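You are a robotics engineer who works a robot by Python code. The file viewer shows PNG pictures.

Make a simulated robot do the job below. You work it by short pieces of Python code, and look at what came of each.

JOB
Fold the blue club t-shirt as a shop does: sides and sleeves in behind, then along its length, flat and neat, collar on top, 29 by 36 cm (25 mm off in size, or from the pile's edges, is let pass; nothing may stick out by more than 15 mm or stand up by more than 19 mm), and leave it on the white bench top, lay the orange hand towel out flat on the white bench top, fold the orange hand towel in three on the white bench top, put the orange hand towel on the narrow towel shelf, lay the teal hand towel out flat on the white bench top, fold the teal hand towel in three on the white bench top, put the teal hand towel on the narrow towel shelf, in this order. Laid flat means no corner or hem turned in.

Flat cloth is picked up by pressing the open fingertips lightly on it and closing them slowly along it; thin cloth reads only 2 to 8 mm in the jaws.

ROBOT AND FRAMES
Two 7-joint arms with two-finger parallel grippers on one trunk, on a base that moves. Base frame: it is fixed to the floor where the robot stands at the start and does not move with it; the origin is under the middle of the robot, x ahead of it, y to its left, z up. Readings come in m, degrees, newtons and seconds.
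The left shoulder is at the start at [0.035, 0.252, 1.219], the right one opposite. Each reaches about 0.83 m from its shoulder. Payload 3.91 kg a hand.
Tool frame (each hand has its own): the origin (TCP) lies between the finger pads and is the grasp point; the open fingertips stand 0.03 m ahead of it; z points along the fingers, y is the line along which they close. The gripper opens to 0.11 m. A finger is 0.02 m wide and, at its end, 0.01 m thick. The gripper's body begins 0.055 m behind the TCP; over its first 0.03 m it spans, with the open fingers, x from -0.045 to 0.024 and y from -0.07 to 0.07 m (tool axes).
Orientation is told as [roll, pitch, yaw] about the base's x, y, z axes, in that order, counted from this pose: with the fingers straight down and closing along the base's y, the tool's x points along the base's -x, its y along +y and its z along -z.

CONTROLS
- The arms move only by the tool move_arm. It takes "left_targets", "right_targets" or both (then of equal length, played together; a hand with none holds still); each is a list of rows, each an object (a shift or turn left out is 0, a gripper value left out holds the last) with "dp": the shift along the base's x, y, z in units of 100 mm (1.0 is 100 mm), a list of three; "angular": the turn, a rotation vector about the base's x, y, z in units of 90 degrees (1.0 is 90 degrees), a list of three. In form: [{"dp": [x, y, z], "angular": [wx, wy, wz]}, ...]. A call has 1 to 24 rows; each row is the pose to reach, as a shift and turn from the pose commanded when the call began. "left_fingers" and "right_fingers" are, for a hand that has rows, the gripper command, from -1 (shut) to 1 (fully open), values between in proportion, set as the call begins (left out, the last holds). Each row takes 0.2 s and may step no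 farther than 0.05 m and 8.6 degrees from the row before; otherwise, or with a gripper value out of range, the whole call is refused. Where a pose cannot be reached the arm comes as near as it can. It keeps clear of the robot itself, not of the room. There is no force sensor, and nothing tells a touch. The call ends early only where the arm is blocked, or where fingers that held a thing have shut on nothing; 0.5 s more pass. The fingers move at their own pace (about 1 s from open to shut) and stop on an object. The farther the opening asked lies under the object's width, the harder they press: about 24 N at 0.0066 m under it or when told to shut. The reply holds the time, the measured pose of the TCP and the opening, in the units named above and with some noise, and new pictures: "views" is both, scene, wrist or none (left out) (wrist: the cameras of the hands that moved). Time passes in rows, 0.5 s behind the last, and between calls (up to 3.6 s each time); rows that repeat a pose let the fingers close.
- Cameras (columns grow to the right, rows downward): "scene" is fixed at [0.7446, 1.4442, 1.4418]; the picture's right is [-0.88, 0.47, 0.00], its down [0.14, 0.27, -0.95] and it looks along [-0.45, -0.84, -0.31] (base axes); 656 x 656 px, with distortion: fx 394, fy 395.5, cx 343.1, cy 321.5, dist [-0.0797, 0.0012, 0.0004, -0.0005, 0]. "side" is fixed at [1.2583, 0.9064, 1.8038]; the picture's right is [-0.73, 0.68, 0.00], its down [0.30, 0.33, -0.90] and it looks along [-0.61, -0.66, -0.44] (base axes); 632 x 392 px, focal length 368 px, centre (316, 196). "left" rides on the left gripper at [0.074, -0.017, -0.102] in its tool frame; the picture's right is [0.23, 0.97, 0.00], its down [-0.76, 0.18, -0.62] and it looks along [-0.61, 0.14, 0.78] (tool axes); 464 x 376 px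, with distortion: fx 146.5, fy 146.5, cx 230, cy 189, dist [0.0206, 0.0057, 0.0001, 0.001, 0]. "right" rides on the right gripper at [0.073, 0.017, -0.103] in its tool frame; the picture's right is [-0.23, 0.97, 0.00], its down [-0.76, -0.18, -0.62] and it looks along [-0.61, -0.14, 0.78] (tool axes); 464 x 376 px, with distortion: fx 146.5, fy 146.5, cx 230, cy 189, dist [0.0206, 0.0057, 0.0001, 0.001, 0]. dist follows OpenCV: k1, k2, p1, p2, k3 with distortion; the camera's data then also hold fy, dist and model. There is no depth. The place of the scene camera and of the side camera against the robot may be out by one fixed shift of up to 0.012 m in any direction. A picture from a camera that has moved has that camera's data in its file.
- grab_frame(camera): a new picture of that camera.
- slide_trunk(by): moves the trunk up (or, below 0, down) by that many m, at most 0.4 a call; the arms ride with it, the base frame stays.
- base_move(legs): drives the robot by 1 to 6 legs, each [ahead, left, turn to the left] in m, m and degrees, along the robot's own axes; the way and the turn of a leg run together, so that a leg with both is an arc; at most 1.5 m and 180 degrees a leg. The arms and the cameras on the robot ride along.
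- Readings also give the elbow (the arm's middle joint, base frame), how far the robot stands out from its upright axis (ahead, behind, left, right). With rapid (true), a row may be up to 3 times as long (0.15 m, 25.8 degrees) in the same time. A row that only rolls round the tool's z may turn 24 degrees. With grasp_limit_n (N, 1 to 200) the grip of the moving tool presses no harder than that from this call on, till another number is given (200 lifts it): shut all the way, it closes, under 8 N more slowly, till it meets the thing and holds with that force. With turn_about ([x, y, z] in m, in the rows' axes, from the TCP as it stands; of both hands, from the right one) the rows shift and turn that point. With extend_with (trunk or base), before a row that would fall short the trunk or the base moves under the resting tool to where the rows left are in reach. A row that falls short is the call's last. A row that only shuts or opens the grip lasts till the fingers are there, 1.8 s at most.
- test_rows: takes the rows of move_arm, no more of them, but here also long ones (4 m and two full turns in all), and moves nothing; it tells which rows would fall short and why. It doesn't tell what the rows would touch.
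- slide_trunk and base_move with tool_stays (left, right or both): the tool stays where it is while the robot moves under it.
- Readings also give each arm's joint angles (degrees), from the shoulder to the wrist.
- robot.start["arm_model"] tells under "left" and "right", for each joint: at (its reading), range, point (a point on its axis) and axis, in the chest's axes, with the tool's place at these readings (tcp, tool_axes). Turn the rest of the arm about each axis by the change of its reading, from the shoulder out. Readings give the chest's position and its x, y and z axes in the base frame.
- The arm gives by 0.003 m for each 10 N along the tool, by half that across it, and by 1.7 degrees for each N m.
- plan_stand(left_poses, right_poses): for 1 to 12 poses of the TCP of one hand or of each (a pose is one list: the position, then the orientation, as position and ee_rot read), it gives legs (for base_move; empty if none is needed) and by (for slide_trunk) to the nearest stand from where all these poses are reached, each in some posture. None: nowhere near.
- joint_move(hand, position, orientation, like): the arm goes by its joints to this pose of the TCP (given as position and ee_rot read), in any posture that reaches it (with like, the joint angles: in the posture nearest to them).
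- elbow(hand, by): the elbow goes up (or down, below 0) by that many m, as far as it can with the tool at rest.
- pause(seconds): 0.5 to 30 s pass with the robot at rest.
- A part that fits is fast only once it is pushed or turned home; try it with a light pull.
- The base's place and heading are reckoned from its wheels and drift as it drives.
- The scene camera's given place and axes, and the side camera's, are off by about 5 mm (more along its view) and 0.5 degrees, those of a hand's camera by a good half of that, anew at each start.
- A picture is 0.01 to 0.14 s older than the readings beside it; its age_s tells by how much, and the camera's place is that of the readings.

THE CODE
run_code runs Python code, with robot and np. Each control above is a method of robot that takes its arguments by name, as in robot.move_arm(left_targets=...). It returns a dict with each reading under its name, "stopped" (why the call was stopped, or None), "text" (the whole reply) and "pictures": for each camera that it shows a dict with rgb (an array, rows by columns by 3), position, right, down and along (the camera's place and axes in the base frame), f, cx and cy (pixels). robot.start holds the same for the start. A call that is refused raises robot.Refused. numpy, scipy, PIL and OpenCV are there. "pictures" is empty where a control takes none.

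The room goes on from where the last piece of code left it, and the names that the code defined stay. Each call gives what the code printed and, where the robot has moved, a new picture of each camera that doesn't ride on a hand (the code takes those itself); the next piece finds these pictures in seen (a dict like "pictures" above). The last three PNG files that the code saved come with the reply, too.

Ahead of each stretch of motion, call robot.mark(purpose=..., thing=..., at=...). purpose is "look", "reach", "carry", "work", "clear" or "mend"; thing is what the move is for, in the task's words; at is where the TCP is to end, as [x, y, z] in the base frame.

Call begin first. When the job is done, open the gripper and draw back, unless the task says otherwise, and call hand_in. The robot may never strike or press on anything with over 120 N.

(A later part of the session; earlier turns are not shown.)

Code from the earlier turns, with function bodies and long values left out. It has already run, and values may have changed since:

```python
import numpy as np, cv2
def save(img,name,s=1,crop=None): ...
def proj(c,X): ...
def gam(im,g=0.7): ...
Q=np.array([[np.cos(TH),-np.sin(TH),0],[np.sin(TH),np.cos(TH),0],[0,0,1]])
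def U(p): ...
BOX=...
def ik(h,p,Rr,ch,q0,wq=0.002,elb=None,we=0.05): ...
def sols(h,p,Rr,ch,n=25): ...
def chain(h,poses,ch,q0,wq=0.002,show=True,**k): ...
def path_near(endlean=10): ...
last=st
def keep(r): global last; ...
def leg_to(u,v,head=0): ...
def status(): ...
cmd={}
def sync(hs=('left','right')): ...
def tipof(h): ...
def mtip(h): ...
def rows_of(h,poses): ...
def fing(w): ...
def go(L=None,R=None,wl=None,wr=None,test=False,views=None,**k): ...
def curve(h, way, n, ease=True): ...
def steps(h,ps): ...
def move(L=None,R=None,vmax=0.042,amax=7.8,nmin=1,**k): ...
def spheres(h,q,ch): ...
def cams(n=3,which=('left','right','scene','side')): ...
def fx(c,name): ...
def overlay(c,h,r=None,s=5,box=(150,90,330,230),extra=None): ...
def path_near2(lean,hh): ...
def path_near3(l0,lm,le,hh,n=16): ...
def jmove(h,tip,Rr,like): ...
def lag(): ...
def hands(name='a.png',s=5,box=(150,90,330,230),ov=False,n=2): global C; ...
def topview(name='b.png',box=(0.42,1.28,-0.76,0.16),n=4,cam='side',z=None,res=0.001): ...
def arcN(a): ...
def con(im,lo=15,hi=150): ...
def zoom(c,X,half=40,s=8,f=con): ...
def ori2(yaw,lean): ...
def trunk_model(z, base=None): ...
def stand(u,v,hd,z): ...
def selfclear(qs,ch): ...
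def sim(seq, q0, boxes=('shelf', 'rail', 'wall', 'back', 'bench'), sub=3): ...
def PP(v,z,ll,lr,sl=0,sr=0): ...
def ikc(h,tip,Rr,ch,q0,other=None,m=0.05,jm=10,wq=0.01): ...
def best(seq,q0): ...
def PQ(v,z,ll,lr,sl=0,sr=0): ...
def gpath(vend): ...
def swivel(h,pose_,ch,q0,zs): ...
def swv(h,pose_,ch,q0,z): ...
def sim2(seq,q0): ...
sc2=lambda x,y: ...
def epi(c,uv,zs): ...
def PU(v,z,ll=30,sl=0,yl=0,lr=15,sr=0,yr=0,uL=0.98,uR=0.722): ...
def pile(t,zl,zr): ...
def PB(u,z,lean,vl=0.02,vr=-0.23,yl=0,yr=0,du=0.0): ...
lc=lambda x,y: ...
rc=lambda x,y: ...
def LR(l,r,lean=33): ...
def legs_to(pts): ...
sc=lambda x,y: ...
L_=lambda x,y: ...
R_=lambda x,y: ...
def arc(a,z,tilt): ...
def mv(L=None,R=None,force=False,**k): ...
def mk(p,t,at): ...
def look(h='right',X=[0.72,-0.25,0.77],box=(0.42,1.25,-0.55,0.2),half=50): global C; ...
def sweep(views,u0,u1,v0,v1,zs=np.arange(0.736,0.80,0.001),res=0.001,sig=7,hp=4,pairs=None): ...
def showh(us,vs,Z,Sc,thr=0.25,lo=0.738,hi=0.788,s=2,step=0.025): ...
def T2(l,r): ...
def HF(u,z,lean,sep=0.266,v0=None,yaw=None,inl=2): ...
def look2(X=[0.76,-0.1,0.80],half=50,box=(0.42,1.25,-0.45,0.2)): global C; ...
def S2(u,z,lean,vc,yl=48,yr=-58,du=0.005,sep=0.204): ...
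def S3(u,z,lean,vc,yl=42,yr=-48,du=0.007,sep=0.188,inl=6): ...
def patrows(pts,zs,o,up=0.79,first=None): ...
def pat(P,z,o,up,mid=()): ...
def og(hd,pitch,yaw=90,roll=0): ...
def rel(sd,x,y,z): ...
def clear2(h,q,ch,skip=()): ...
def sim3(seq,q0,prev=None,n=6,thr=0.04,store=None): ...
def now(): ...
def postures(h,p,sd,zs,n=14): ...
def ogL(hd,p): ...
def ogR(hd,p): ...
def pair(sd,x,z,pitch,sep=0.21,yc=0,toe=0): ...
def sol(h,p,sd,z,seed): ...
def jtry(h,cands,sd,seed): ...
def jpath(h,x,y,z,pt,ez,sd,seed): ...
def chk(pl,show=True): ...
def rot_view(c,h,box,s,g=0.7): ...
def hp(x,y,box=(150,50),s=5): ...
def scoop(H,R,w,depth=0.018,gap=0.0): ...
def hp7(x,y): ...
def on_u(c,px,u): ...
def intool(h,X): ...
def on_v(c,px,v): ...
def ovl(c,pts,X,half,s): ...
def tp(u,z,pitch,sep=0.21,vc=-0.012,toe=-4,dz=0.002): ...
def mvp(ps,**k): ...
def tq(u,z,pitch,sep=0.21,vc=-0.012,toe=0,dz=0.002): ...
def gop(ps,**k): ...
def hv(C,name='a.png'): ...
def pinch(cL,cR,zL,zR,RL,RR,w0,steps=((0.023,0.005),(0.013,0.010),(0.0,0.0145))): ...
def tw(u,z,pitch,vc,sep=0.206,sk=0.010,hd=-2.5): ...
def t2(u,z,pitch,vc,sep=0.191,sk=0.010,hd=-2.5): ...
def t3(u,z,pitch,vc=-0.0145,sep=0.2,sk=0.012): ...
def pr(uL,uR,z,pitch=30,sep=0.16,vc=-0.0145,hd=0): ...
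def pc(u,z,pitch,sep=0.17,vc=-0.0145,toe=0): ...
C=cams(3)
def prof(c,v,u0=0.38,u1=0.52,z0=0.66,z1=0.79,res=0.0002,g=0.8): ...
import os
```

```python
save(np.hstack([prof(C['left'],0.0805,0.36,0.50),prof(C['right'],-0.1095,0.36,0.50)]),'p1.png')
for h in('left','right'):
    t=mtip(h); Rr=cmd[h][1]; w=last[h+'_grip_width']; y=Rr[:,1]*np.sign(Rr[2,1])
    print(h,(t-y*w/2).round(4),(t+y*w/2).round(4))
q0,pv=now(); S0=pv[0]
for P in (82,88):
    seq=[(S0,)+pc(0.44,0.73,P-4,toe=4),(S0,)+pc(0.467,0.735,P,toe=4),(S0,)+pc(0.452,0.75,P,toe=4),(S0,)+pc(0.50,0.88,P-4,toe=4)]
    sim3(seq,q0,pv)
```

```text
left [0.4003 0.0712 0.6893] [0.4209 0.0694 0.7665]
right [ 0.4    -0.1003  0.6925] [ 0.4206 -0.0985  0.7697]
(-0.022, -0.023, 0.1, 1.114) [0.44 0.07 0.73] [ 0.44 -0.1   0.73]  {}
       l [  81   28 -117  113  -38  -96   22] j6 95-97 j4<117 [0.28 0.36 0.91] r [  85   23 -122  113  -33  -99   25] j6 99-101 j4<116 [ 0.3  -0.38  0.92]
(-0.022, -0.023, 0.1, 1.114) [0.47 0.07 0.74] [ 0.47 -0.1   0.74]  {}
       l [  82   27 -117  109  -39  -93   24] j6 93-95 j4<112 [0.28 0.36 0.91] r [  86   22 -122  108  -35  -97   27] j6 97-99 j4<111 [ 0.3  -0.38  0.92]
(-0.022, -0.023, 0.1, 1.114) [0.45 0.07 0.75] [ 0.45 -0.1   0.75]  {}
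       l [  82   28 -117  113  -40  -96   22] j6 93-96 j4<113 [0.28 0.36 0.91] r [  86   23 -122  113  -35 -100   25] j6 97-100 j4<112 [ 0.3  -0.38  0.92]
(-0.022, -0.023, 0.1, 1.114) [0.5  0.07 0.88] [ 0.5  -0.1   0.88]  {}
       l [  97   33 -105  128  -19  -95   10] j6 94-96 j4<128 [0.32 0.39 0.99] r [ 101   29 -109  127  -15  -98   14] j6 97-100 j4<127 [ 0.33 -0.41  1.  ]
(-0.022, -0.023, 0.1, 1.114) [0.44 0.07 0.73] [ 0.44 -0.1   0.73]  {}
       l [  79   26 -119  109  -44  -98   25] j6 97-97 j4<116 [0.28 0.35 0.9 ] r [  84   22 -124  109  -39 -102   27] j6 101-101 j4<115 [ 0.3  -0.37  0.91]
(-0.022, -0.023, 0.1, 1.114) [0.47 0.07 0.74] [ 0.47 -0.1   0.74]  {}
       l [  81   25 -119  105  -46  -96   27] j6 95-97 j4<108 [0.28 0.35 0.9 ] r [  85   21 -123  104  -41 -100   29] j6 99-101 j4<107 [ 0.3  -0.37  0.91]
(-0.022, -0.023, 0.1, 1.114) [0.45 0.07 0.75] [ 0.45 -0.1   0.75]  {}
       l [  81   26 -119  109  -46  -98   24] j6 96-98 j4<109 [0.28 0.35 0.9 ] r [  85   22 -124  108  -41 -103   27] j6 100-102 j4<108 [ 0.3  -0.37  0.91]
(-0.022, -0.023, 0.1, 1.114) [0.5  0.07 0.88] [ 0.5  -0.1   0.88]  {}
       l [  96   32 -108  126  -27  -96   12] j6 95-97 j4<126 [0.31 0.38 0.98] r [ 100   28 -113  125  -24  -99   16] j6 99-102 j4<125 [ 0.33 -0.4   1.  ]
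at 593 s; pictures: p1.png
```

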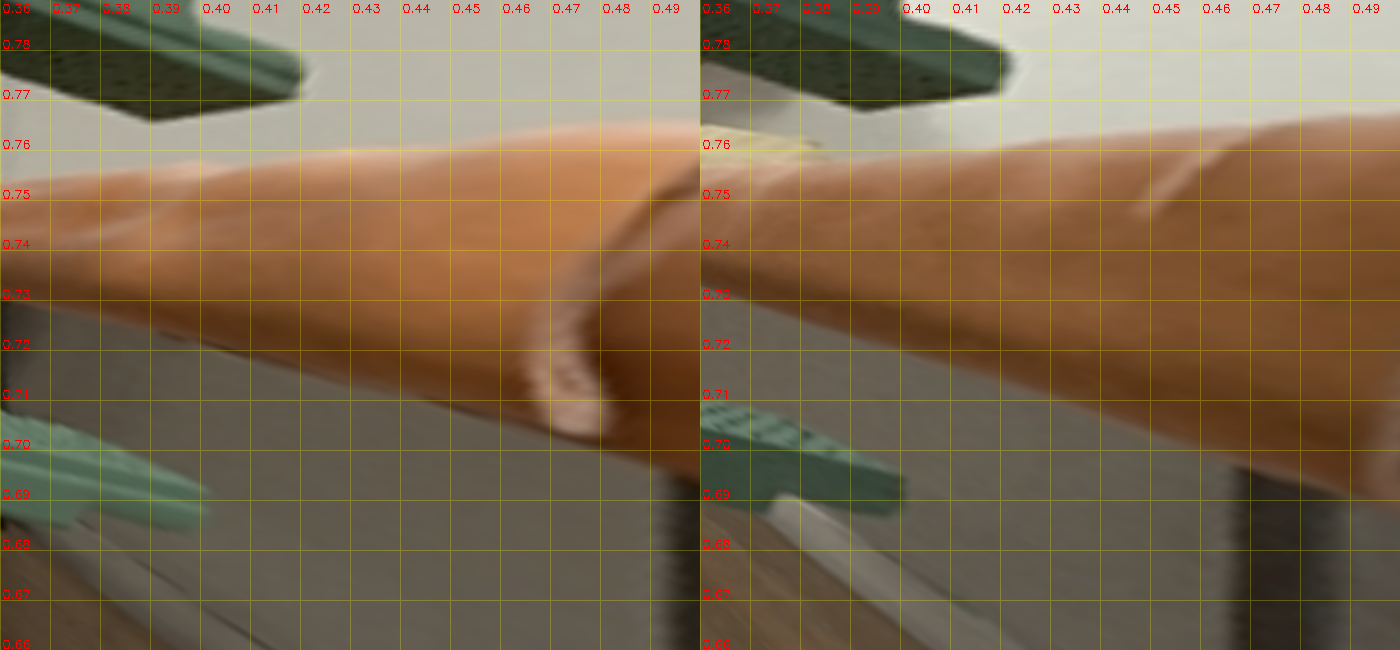

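```python
def lp(u,z,P,w,sep=0.17,vc=-0.0145,toe=4,du=-0.001):
    # pose pair from the lower pad's tip (left-hand figures)
    a,b=pc(u+w/2*np.cos(np.radians(P)),z+w/2*np.sin(np.radians(P)),P,sep,vc,toe); b[0][0]+=du
    return a,b
r=gop([lp(0.415,0.690,80,0.08),lp(0.437,0.692,85,0.08),lp(0.456,0.693,88,0.08),lp(0.464,0.696,88,0.08),lp(0.465,0.705,88,0.08),lp(0.465,0.711,88,0.08),lp(0.4625,0.7115,88,0.08),lp(0.456,0.7115,88,0.08),lp(0.450,0.712,88,0.08),lp(0.448,0.716,88,0.08),lp(0.448,0.723,88,0.08)])
status(); lag()
C=cams(3)
save(np.hstack([prof(C['left'],0.107),prof(C['right'],-0.137)]),'p1.png')
save(np.hstack([rot_view(C[h],h,(130,80,330,260),4.5) for h in('left','right')]),'b.png')
save(np.hstack([zoom(C['scene'],[0.44,0.08,0.73],35,10),zoom(C['side'],[0.44,0.08,0.73],35,10)]),'c.png')
```

```text
rows 11 ok True err 0.0 {'left': ([82, 27, 120, 114, 47, 100, 27], [82, 27, -119, 113, -46, -100, 23]), 'right': ([87, 22, 124, 113, 42, 105, 29], [87, 22, -124, 112, -41, -105, 25])} {}
t 595.3 base [-0.0222 -0.0225] 0.1 chest [ 0.0324 -0.0235  1.1149] pitch 29.4
left tip [0.4494 0.0701 0.7633] rpy [ 87.7  -0.2 -93.8] w 0.0803 [  79.   29. -115.  113.  -48.  -98.   20.] elb [0.28 0.36 0.9 ] ('rail', 0.637)
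right tip [ 0.4476 -0.0997  0.7658] rpy [-87.9  -0.3  93.9] w 0.0799 [  78.   26. -114.  112.  -48.  -98.   19.] elb [ 0.28 -0.4   0.89] ('rail', 0.141)
l cmd [0.4494 0.0705 0.763 ] meas [0.4494 0.0701 0.7633] w 0.0803 | r cmd [ 0.4484 -0.0995  0.7657] meas [ 0.4476 -0.0997  0.7658] w 0.0799
crop 200 351 10
crop 279 263 10
at 595 s; pictures: scene, side, p1.png, b.png, c.png
```

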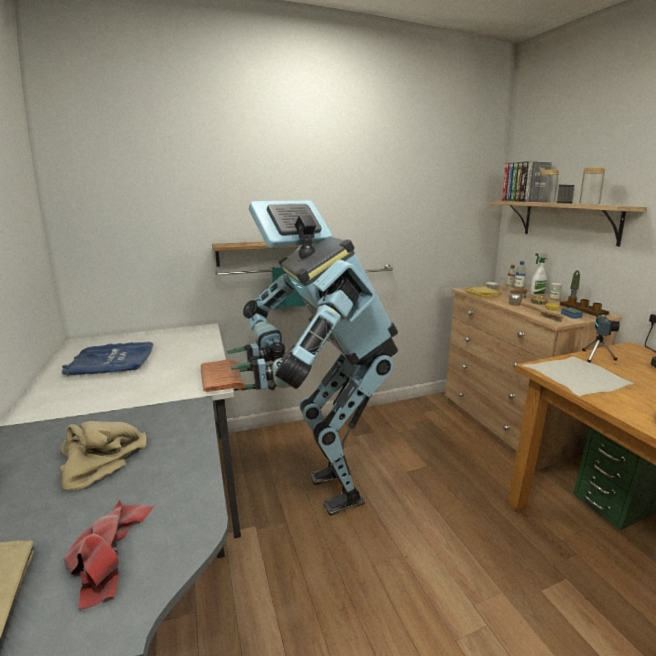

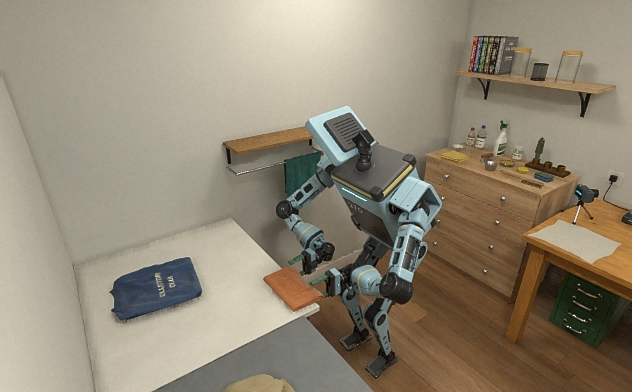

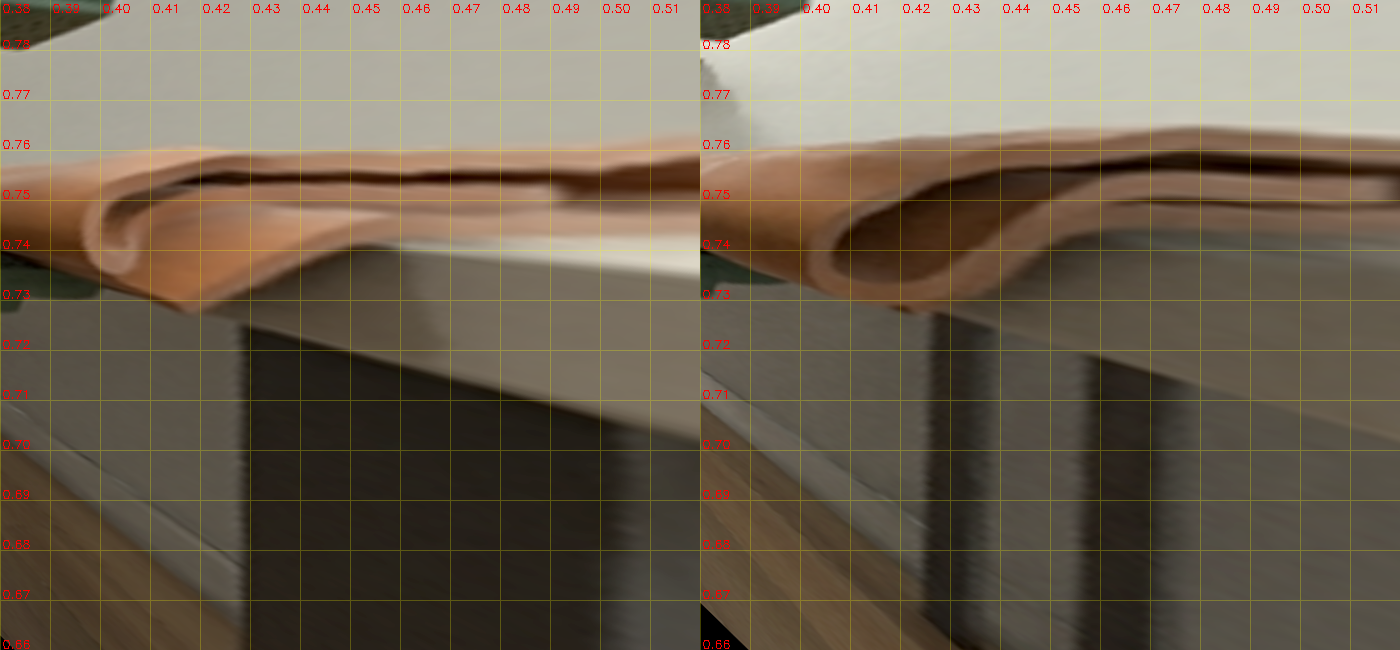

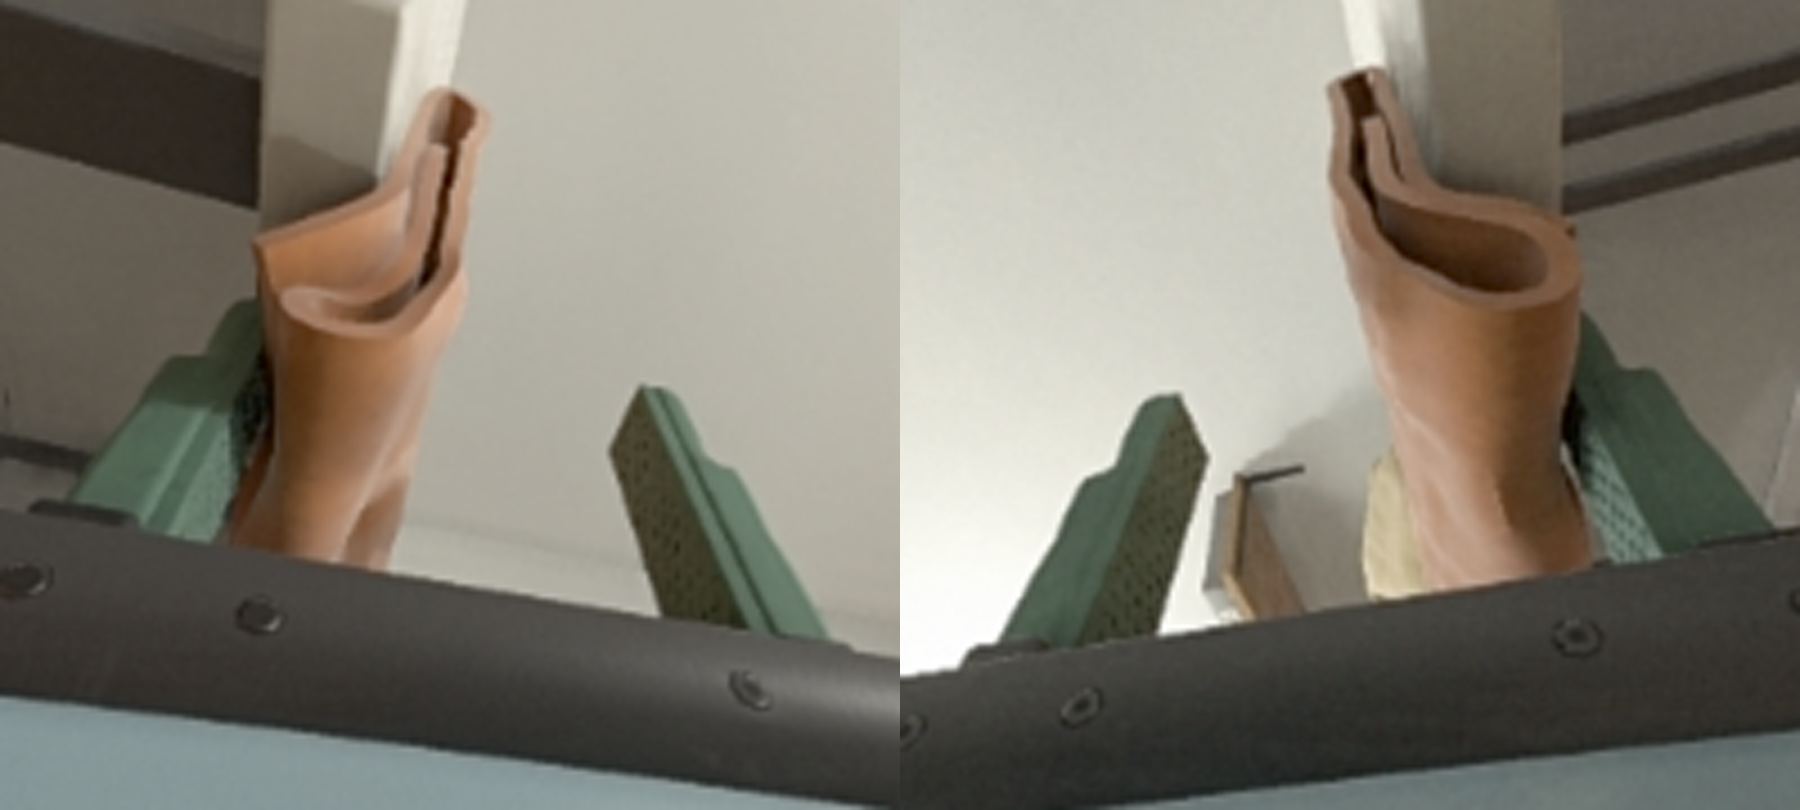

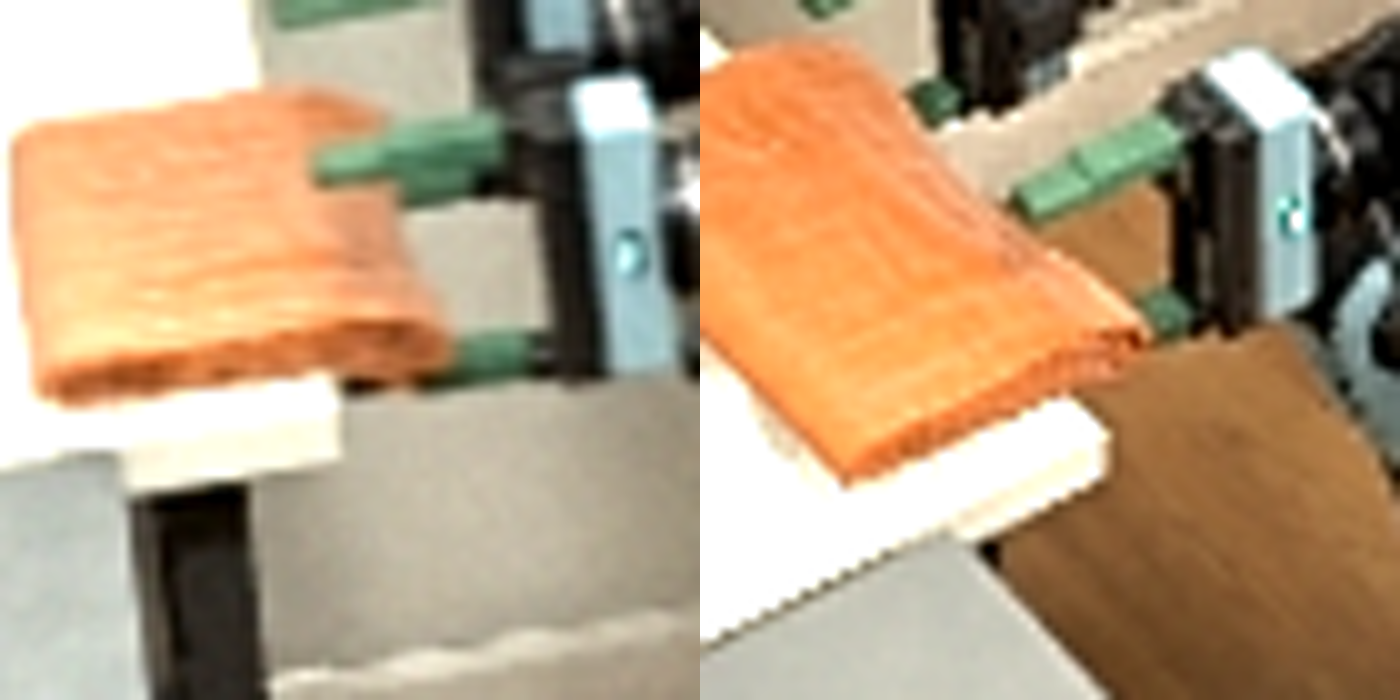

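```python
r=gop([pc(0.4492,0.757,88,toe=4),pc(0.449,0.751,88,toe=4),pc(0.449,0.746,88,toe=4),pc(0.449,0.746,88,toe=4)],wl=0,wr=0)
status(); lag()
C=cams(3)
save(np.hstack([rot_view(C[h],h,(130,80,330,260),4.5) for h in('left','right')]),'b.png')
save(np.hstack([zoom(C['scene'],[0.44,0.08,0.73],35,10),zoom(C['side'],[0.44,0.08,0.73],35,10)]),'c.png')
print(BOX); print(last['trunk travel left (down, up)'], last['stands out'])
```

```text
rows 4 ok True err 0.0 {'left': ([79, 28, 116, 111, 49, 97, 22], [78, 28, -116, 109, -49, -97, 22]), 'right': ([78, 26, 114, 110, 49, 98, 21], [77, 25, -114, 108, -49, -97, 21])} {}
t 596.3 base [-0.0222 -0.0225] 0.1 chest [ 0.0324 -0.0234  1.1149] pitch 29.4
left tip [0.4497 0.0703 0.7455] rpy [ 87.9   0.2 -93.8] w 0.0078 [  77.   28. -115.  109.  -50.  -97.   22.] elb [0.27 0.36 0.89] ('rail', 0.638)
right tip [ 0.448  -0.0996  0.7493] rpy [-88.   -0.3  93.9] w 0.0089 [  76.   25. -114.  108.  -49.  -97.   20.] elb [ 0.27 -0.39  0.88] ('rail', 0.145)
l cmd [0.449  0.0705 0.746 ] meas [0.4497 0.0703 0.7455] w 0.0078 | r cmd [ 0.449  -0.0995  0.7487] meas [ 0.448  -0.0996  0.7493] w 0.0089
crop 200 351 10
crop 279 263 10
{'shelf': ([-0.135, -0.76, 1.172], [0.46, -0.548, 1.203]), 'rail': ([-0.12, -0.76, 0.82], [0.45, -0.61, 1.07]), 'wall': ([-2, -1.5, 0], [2, -0.75, 3]), 'back': ([1.25, -2, 0], [2, 2, 3]), 'bench': ([0.456, -0.75, 0.7], [1.25, 0.135, 0.736])}
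[-0.37, 0.145] [0.47, 0.3, 0.45, 0.44]
at 596 s; pictures: scene, side, b.png, c.png
```

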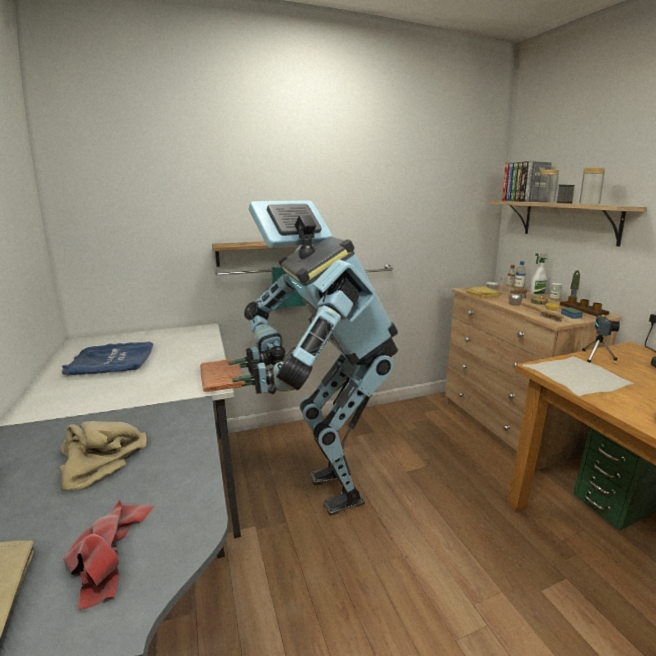

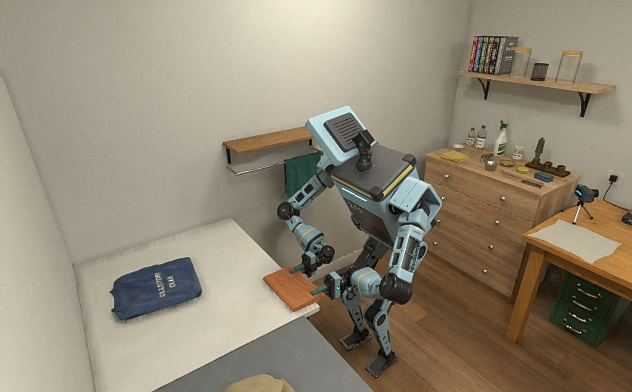

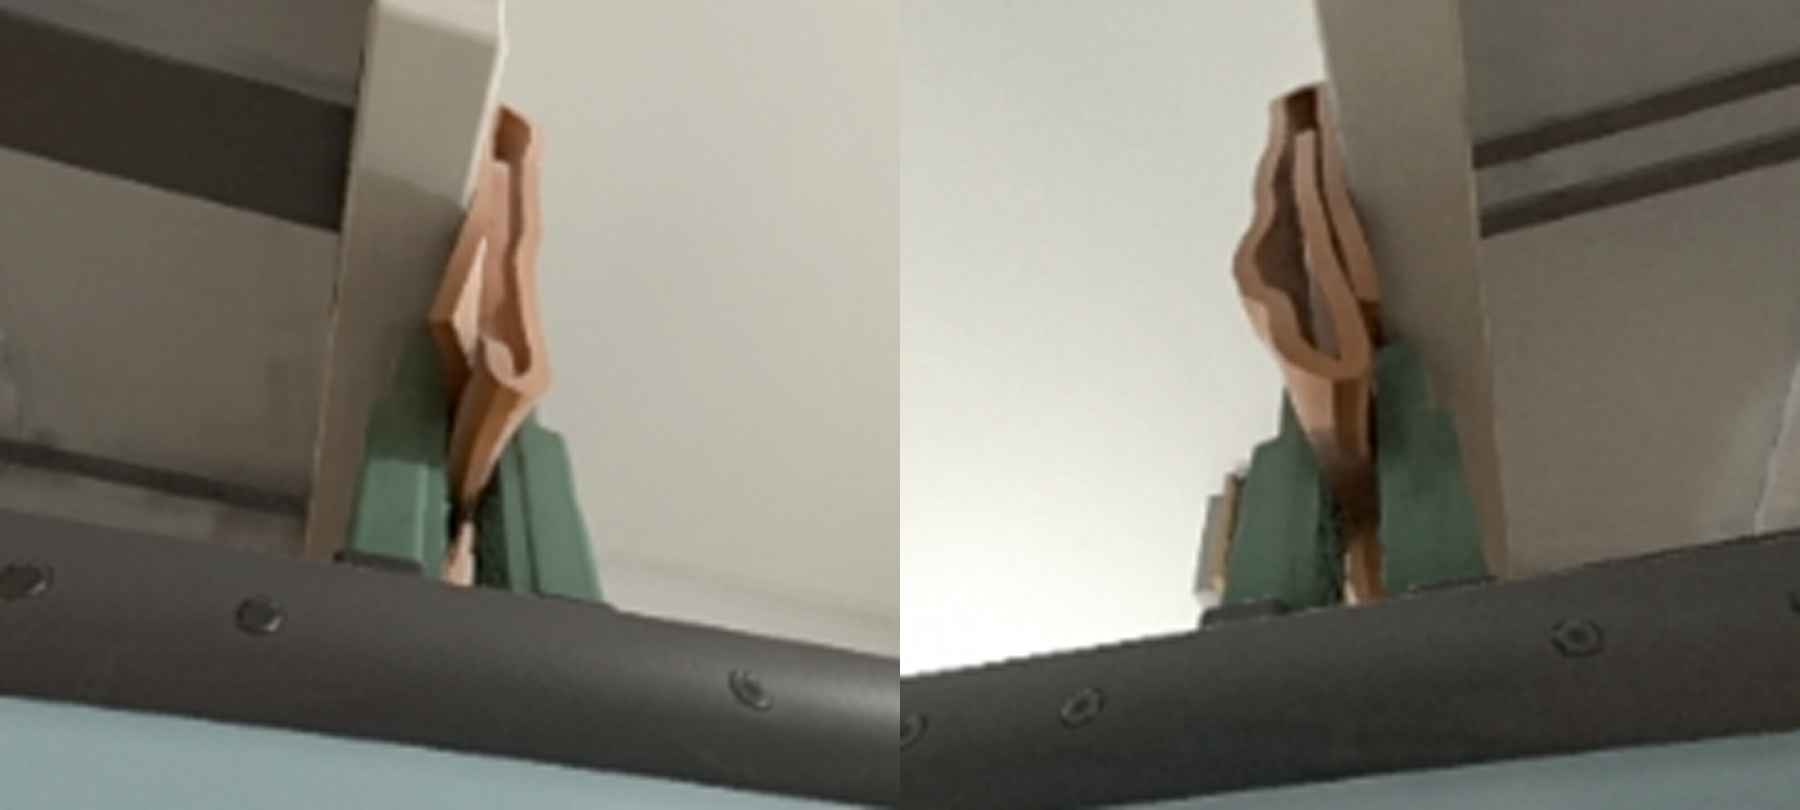

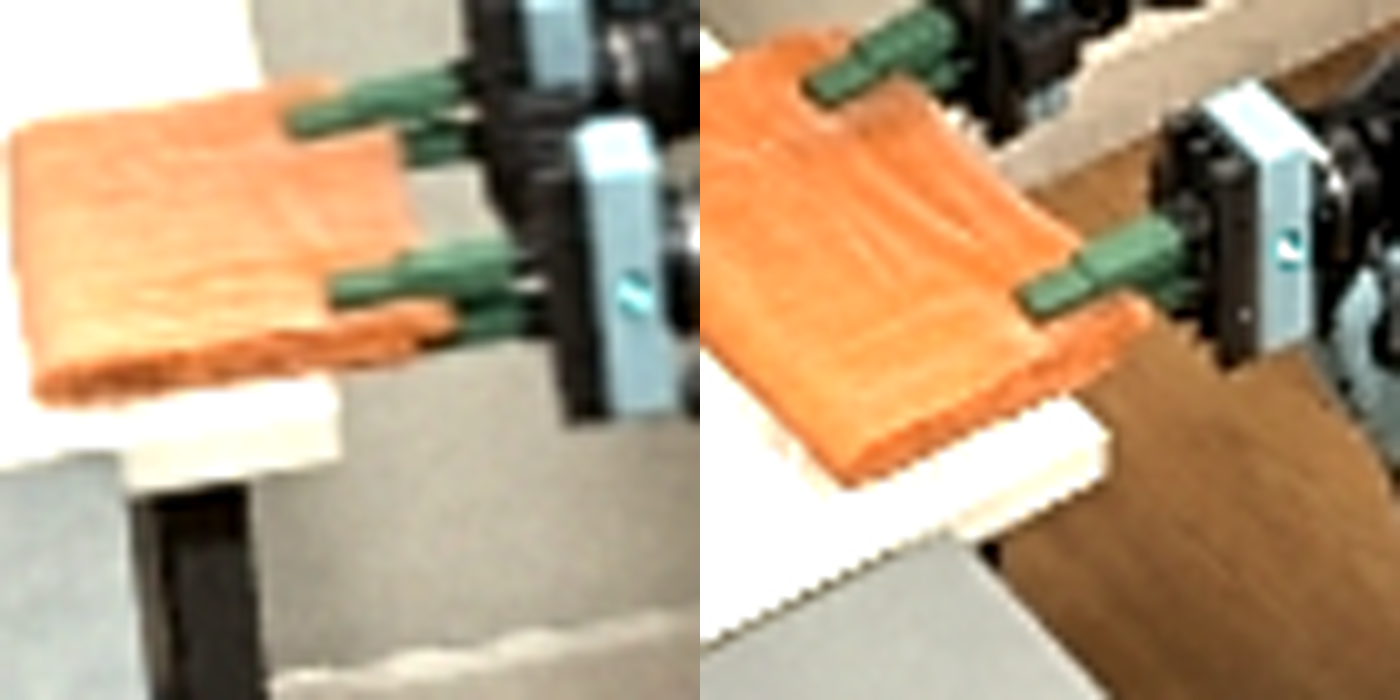

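```python
def ps(v,z,P,uc,sep=0.17,toe=4,hd=-90,dz=0.0027):
    sd=(uc,v,hd); a,b=pair(sd,0,z,P,sep=sep,toe=toe); b[0][2]+=dz; return a,b
q0,pv=now(); S0=pv[0]; S1=S0[:3]+(1.25,)
for Sh in [(0.14,-0.03,-80,1.25),(0.15,-0.02,-76,1.25)]:
    print('---',Sh)
    seq=[(S0,)+pc(0.49,0.80,86,toe=4),(S0,)+pc(0.54,0.92,84,toe=4),(S1,)+pc(0.54,1.055,84,toe=4),(S1,)+pc(0.56,1.20,84,toe=4),(S1,)+pc(0.56,1.36,84,toe=4),(Sh,None,None),
     (Sh,)+ps(-0.70,1.34,82,0.305),(Sh,)+ps(-0.66,1.26,80,0.305),(Sh,)+ps(-0.615,1.22,78,0.305),(Sh,)+ps(-0.60,1.225,78,0.305,sep=0.28),(Sh,)+ps(-0.52,1.24,80,0.305,sep=0.28)]
    sim3(seq,q0,pv)
```

```text
--- (0.14, -0.03, -80, 1.25)
(-0.022, -0.023, 0.1, 1.115) [0.49 0.07 0.8 ] [ 0.49 -0.1   0.8 ]  {}
       l [  84   30 -110  115  -40  -92   18] j6 92-95 j4<114 [0.29 0.37 0.93] r [  83   28 -109  114  -40  -93   16] j6 92-95 j4<114 [ 0.29 -0.41  0.92]
(-0.022, -0.023, 0.1, 1.115) [0.54 0.07 0.92] [ 0.54 -0.1   0.92]  {}
       l [  98   34 -100  124  -21  -89    7] j6 89-91 j4<124 [0.32 0.39 1.  ] r [ 96  31 -98 123 -21 -90   5] j6 90-92 j4<123 [ 0.32 -0.42  0.99]
(-0.022, -0.023, 0.1, 1.25) [0.54 0.07 1.06] [ 0.54 -0.1   1.06]  {}
       l [  87   32 -105  115  -17  -83   14] j6 82-88 j4<123 [0.28 0.38 1.16] r [  85   29 -103  114  -17  -84   12] j6 83-89 j4<122 [ 0.29 -0.41  1.16]
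(-0.022, -0.023, 0.1, 1.25) [0.56 0.07 1.2 ] [ 0.56 -0.1   1.2 ]  {}
       l [101  34 -94 119   3 -81   3] j6 81-82 j4<119 [0.29 0.39 1.24] r [100  31 -92 118   3 -83   1] j6 83-83 j4<118 [ 0.3  -0.42  1.24]
(-0.022, -0.023, 0.1, 1.25) [0.56 0.07 1.36] [ 0.56 -0.1   1.36]  {}
       l [117  32 -83 114  26 -81  -9] j6 80-81 j4<119 [0.28 0.38 1.33] r [115  30 -80 113  25 -83 -11] j6 83-83 j4<118 [ 0.29 -0.41  1.32]
(0.14, -0.03, -80.0, 1.25) [ 0.33 -0.59  1.36] [ 0.16 -0.62  1.36]  {}
       l [117  32 -83 114  26 -81  -9] j6 80-80 j4<114 [ 0.59 -0.26  1.33] r [115  30 -80 113  25 -83 -11] j6 83-83 j4<112 [-0.19 -0.41  1.32]
(0.14, -0.03, -80.0, 1.25) [ 0.39 -0.7   1.34] [ 0.22 -0.7   1.34]  {}
       l [112  35 -85  90  32 -47 -24] j6 46-75 j4<111 [ 0.6  -0.26  1.3 ] r [113  13 -84  84  21 -81 -11] j6 80-83 j4<108 [-0.09 -0.42  1.32]
(0.14, -0.03, -80.0, 1.25) [ 0.39 -0.66  1.26] [ 0.22 -0.66  1.26]  {'lshelf': -0.005, 'rshelf': -0.002}
       l [105  41 -86 104  22 -51 -16] j6 47-51 j4<103 [ 0.63 -0.24  1.26] r [107  15 -88  96  16 -88  -3] j6 82-88 j4<96 [-0.1  -0.42  1.28]
(0.14, -0.03, -80.0, 1.25) [ 0.39 -0.62  1.22] [ 0.22 -0.62  1.22]  {'lshelf': -0.012, 'rshelf': -0.01}
       l [101  46 -86 115  18 -56 -12] j6 52-56 j4<114 [ 0.65 -0.21  1.25] r [104  15 -90 105  15 -96   1] j6 89-96 j4<104 [-0.1  -0.43  1.26]
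(0.14, -0.03, -80.0, 1.25) [ 0.44 -0.6   1.23] [ 0.16 -0.6   1.23]  {'lshelf': 0.012, 'rshelf': 0.012}
       l [102  55 -87 117  21 -50 -15] j6 49-55 j4<116 [ 0.68 -0.17  1.25] r [105  24 -89 116  16 -98   1] j6 96-98 j4<116 [-0.16 -0.42  1.27]
(0.14, -0.03, -80.0, 1.25) [ 0.44 -0.52  1.24] [ 0.16 -0.52  1.24]  {'lshelf': 0.038, 'rshelf': 0.038}
       l [103  65 -85 133  20 -56 -12] j6 50-56 j4<133 [ 0.71 -0.12  1.25] r [ 109   20  -90  128   20 -113    7] j6 100-112 j4<128 [-0.14 -0.42  1.29]
--- (0.15, -0.02, -76, 1.25)
(-0.022, -0.023, 0.1, 1.115) [0.49 0.07 0.8 ] [ 0.49 -0.1   0.8 ]  {}
       l [  84   30 -110  115  -40  -92   18] j6 92-95 j4<114 [0.29 0.37 0.93] r [  83   28 -109  114  -40  -93   16] j6 92-95 j4<114 [ 0.29 -0.41  0.92]
(-0.022, -0.023, 0.1, 1.115) [0.54 0.07 0.92] [ 0.54 -0.1   0.92]  {}
       l [  98   34 -100  124  -21  -89    7] j6 89-91 j4<124 [0.32 0.39 1.  ] r [ 96  31 -98 123 -21 -90   5] j6 90-92 j4<123 [ 0.32 -0.42  0.99]
(-0.022, -0.023, 0.1, 1.25) [0.54 0.07 1.06] [ 0.54 -0.1   1.06]  {}
       l [  87   32 -105  115  -17  -83   14] j6 82-88 j4<123 [0.28 0.38 1.16] r [  85   29 -103  114  -17  -84   12] j6 83-89 j4<122 [ 0.29 -0.41  1.16]
(-0.022, -0.023, 0.1, 1.25) [0.56 0.07 1.2 ] [ 0.56 -0.1   1.2 ]  {}
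       l [101  34 -94 119   3 -81   3] j6 81-82 j4<119 [0.29 0.39 1.24] r [100  31 -92 118   3 -83   1] j6 83-83 j4<118 [ 0.3  -0.42  1.24]
(-0.022, -0.023, 0.1, 1.25) [0.56 0.07 1.36] [ 0.56 -0.1   1.36]  {}
       l [117  32 -83 114  26 -81  -9] j6 80-81 j4<119 [0.28 0.38 1.33] r [115  30 -80 113  25 -83 -11] j6 83-83 j4<118 [ 0.29 -0.41  1.32]
(0.15, -0.02, -76.0, 1.25) [ 0.38 -0.56  1.36] [ 0.22 -0.6   1.36]  {}
       l [117  32 -83 114  26 -81  -9] j6 80-80 j4<114 [ 0.62 -0.22  1.33] r [115  30 -80 113  25 -83 -11] j6 83-83 j4<112 [-0.15 -0.42  1.32]
(0.15, -0.02, -76.0, 1.25) [ 0.39 -0.7   1.34] [ 0.22 -0.7   1.34]  {}
       l [112  26 -85  82  33 -43 -25] j6 43-74 j4<109 [ 0.59 -0.24  1.31] r [113  19 -84  88  21 -82 -11] j6 82-83 j4<109 [-0.09 -0.43  1.32]
(0.15, -0.02, -76.0, 1.25) [ 0.39 -0.66  1.26] [ 0.22 -0.66  1.26]  {'lshelf': -0.005, 'rshelf': -0.002}
       l [105  33 -86  97  22 -49 -17] j6 44-48 j4<96 [ 0.62 -0.23  1.27] r [107  21 -88 100  16 -90  -3] j6 83-89 j4<100 [-0.1  -0.43  1.28]
(0.15, -0.02, -76.0, 1.25) [ 0.39 -0.62  1.22] [ 0.22 -0.62  1.22]  {'lshelf': -0.012, 'rshelf': -0.01}
       l [101  38 -86 108  18 -54 -13] j6 49-54 j4<108 [ 0.64 -0.2   1.25] r [104  21 -89 109  15 -98   1] j6 91-97 j4<108 [-0.1  -0.43  1.26]
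(0.15, -0.02, -76.0, 1.25) [ 0.44 -0.6   1.23] [ 0.16 -0.6   1.23]  {'lshelf': 0.012, 'rshelf': 0.012}
       l [102  47 -86 111  21 -48 -16] j6 48-53 j4<110 [ 0.68 -0.16  1.25] r [105  30 -89 119  16 -99   1] j6 97-99 j4<119 [-0.16 -0.43  1.26]
(0.15, -0.02, -76.0, 1.25) [ 0.44 -0.52  1.24] [ 0.16 -0.52  1.24]  {'lshelf': 0.038, 'rshelf': 0.038}
       l [102  57 -85 128  20 -55 -13] j6 49-55 j4<128 [ 0.7  -0.12  1.25] r [ 113   26  -94  132   22 -113   11] j6 101-112 j4<131 [-0.13 -0.42  1.31]
at 596 s; pictures: none, as the robot has not moved
```

```python
mk('carry','orange hand towel',[0.305,-0.585,1.225])
r=mvp([pc(0.452,0.765,87,toe=4),pc(0.485,0.815,84,toe=4),pc(0.535,0.875,82,toe=4),pc(0.555,0.95,82,toe=4)],vmax=0.03)
status()
C=cams(2)
save(np.hstack([rot_view(C[h],h,(110,60,350,260),3.8) for h in('left','right')]),'b.png')
save(np.hstack([zoom(C['scene'],[0.54,0.0,0.88],50,7),zoom(C['side'],[0.54,0.0,0.88],50,7)]),'c.png')
```

```text
rows 10 ok True err 0.0 {'left': ([102, 35, 114, 126, 48, 97, 20], [102, 35, -96, 126, -13, -89, 4]), 'right': ([100, 31, 113, 125, 47, 97, 18], [100, 31, -94, 125, -13, -90, 2])} {}
t 598.8 base [-0.0222 -0.0225] 0.1 chest [ 0.0325 -0.0235  1.115 ] pitch 29.4
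left tip [0.5549 0.0705 0.9498] rpy [ 82.    0.  -94.1] w 0.0078 [102.  35. -97. 126. -13. -89.   5.] elb [0.33 0.39 1.02] ('shelf', 0.601)
right tip [ 0.5543 -0.0997  0.9527] rpy [-82.1  -0.2  94.1] w 0.0089 [100.  31. -94. 125. -14. -90.   2.] elb [ 0.33 -0.42  1.  ] ('rail', 0.115)
crop 154 296 7
crop 232 218 7
at 600 s; pictures: scene, side, b.png, c.png
```

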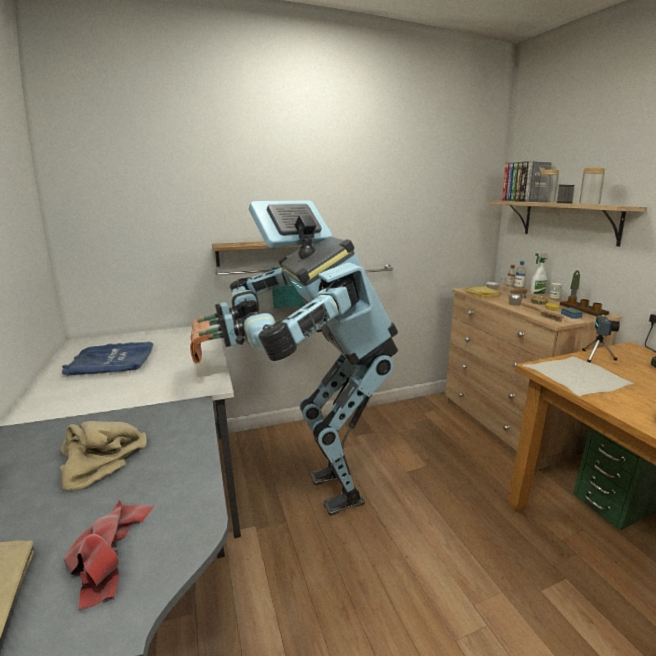

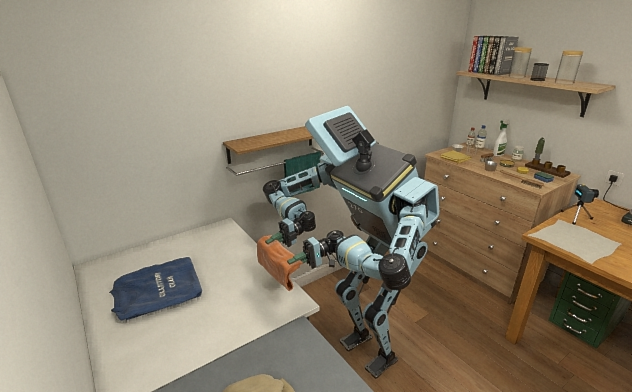

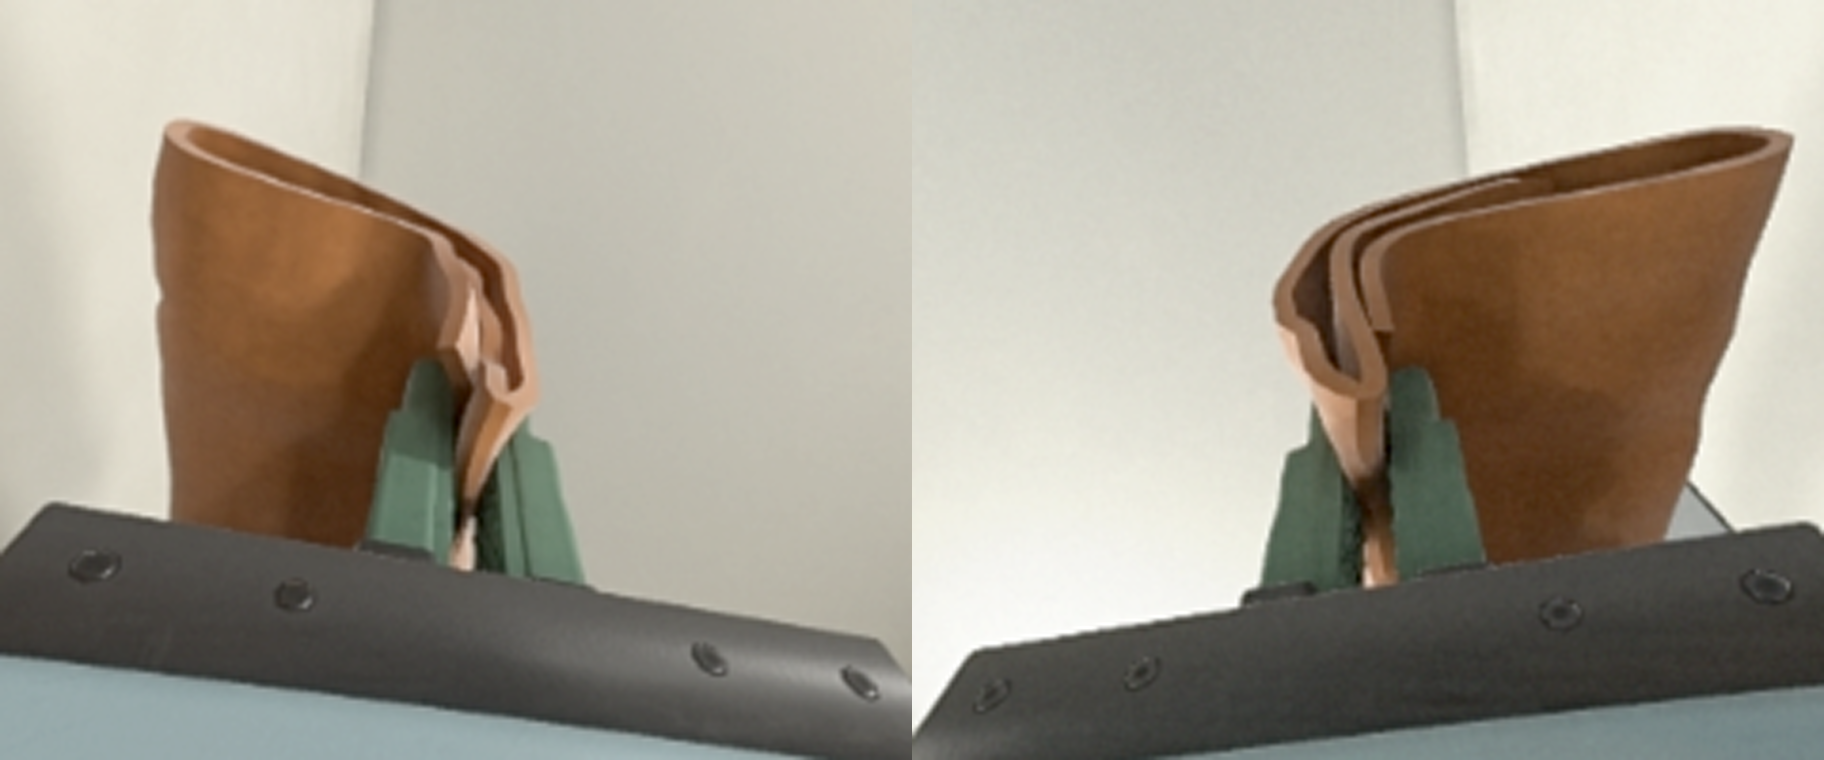

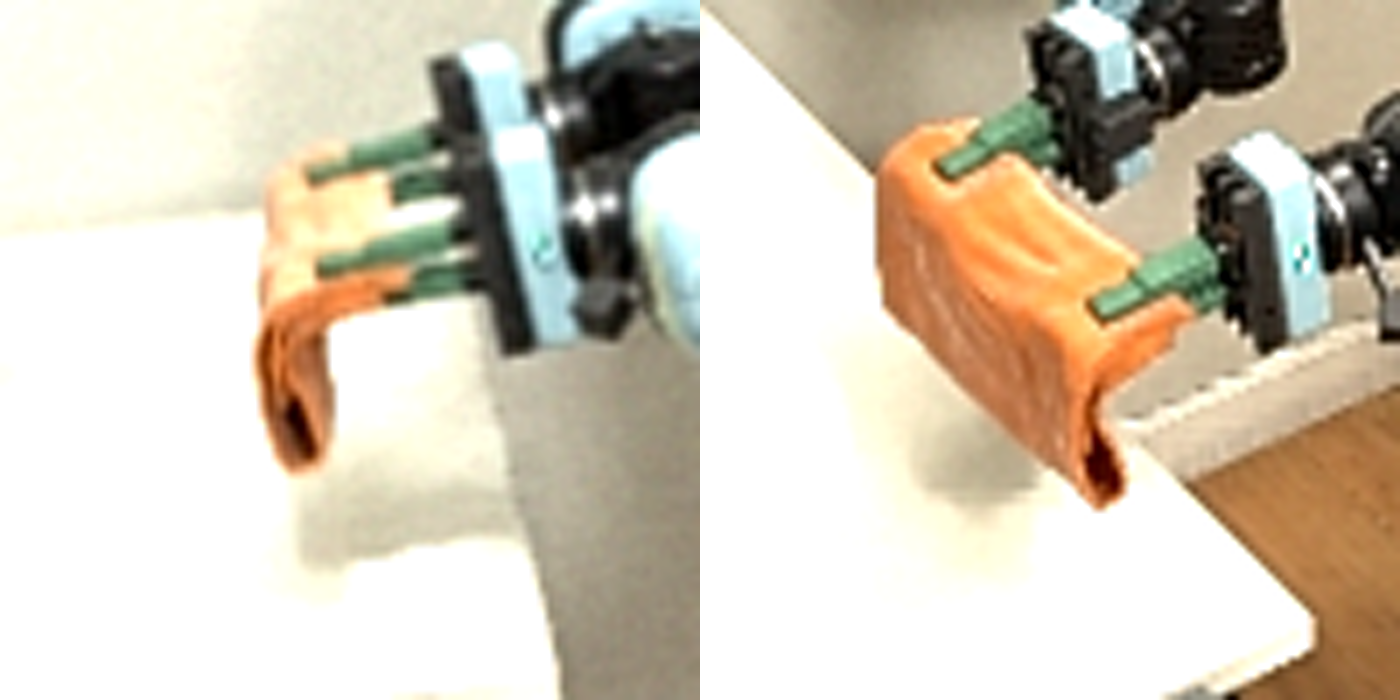

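```python
save(np.hstack([prof(C['scene'],0.105,0.48,0.62,0.82,0.98,0.00025),prof(C['right'],-0.135,0.48,0.62,0.82,0.98,0.00025)]),'p1.png')
r=keep(robot.slide_trunk(by=0.135)); print(r['stopped']); sync(); status()
r=mvp([pc(0.56,1.22,82,toe=4),pc(0.56,1.355,82,toe=4)],vmax=0.04)
status()
Sh=(0.15,0.0,-80,1.25)
q0,pv=now(); sim3([(Sh[:3]+(pv[0][3],),None,None)],q0,pv,n=12)
print(legs_to([Sh[:3]]))
```

```text
None
t 602.0 base [-0.0222 -0.0225] 0.1 chest [-0.0279 -0.0233  1.2548] pitch 9.6
left tip [0.5558 0.0708 1.0828] rpy [ 81.8  -0.1 -93.9] w 0.0078 [ 55.  28. -63. 114. -20. -71. -20.] elb [0.22 0.36 1.05] ('shelf', 0.576)
right tip [ 0.5548 -0.0991  1.0857] rpy [-81.9   0.   94. ] w 0.0089 [ 55.  25. -63. 113. -22. -72. -22.] elb [ 0.22 -0.39  1.04] ('shelf', 0.133)
rows 9 ok True err 0.0 {'left': ([85, 28, 62, 119, 18, 91, 39], [85, 20, -48, 114, 11, -91, -39]), 'right': ([85, 24, 62, 117, 19, 92, 41], [85, 16, -47, 112, 8, -92, -41])} {}
t 605.7 base [-0.0222 -0.0225] 0.1 chest [-0.0286 -0.0235  1.255 ] pitch 9.5
left tip [0.5595 0.0697 1.3568] rpy [ 81.9   0.1 -93.9] w 0.0078 [ 85.  20. -47. 113.  11. -91. -40.] elb [0.31 0.32 1.19] ('shelf', 0.591)
right tip [ 0.5593 -0.0997  1.3596] rpy [-81.9   0.2  94.1] w 0.0089 [ 84.  16. -46. 112.   8. -92. -42.] elb [ 0.31 -0.35  1.19] ('shelf', 0.13)
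(0.15, 0.0, -80.0, 1.255) [ 0.34 -0.56  1.35] [ 0.18 -0.59  1.35]  {'rshelf': 0.003}
       l [ 85  20 -47 113  11 -91 -40] j6 91-91 j4<113 [ 0.55 -0.26  1.19] r [ 84  16 -46 112   8 -92 -42] j6 92-92 j4<111 [-0.11 -0.39  1.18]
[[0.12773153392937311, 0.13891313770811586, -80.1]]
at 606 s; pictures: scene, side, p1.png
```

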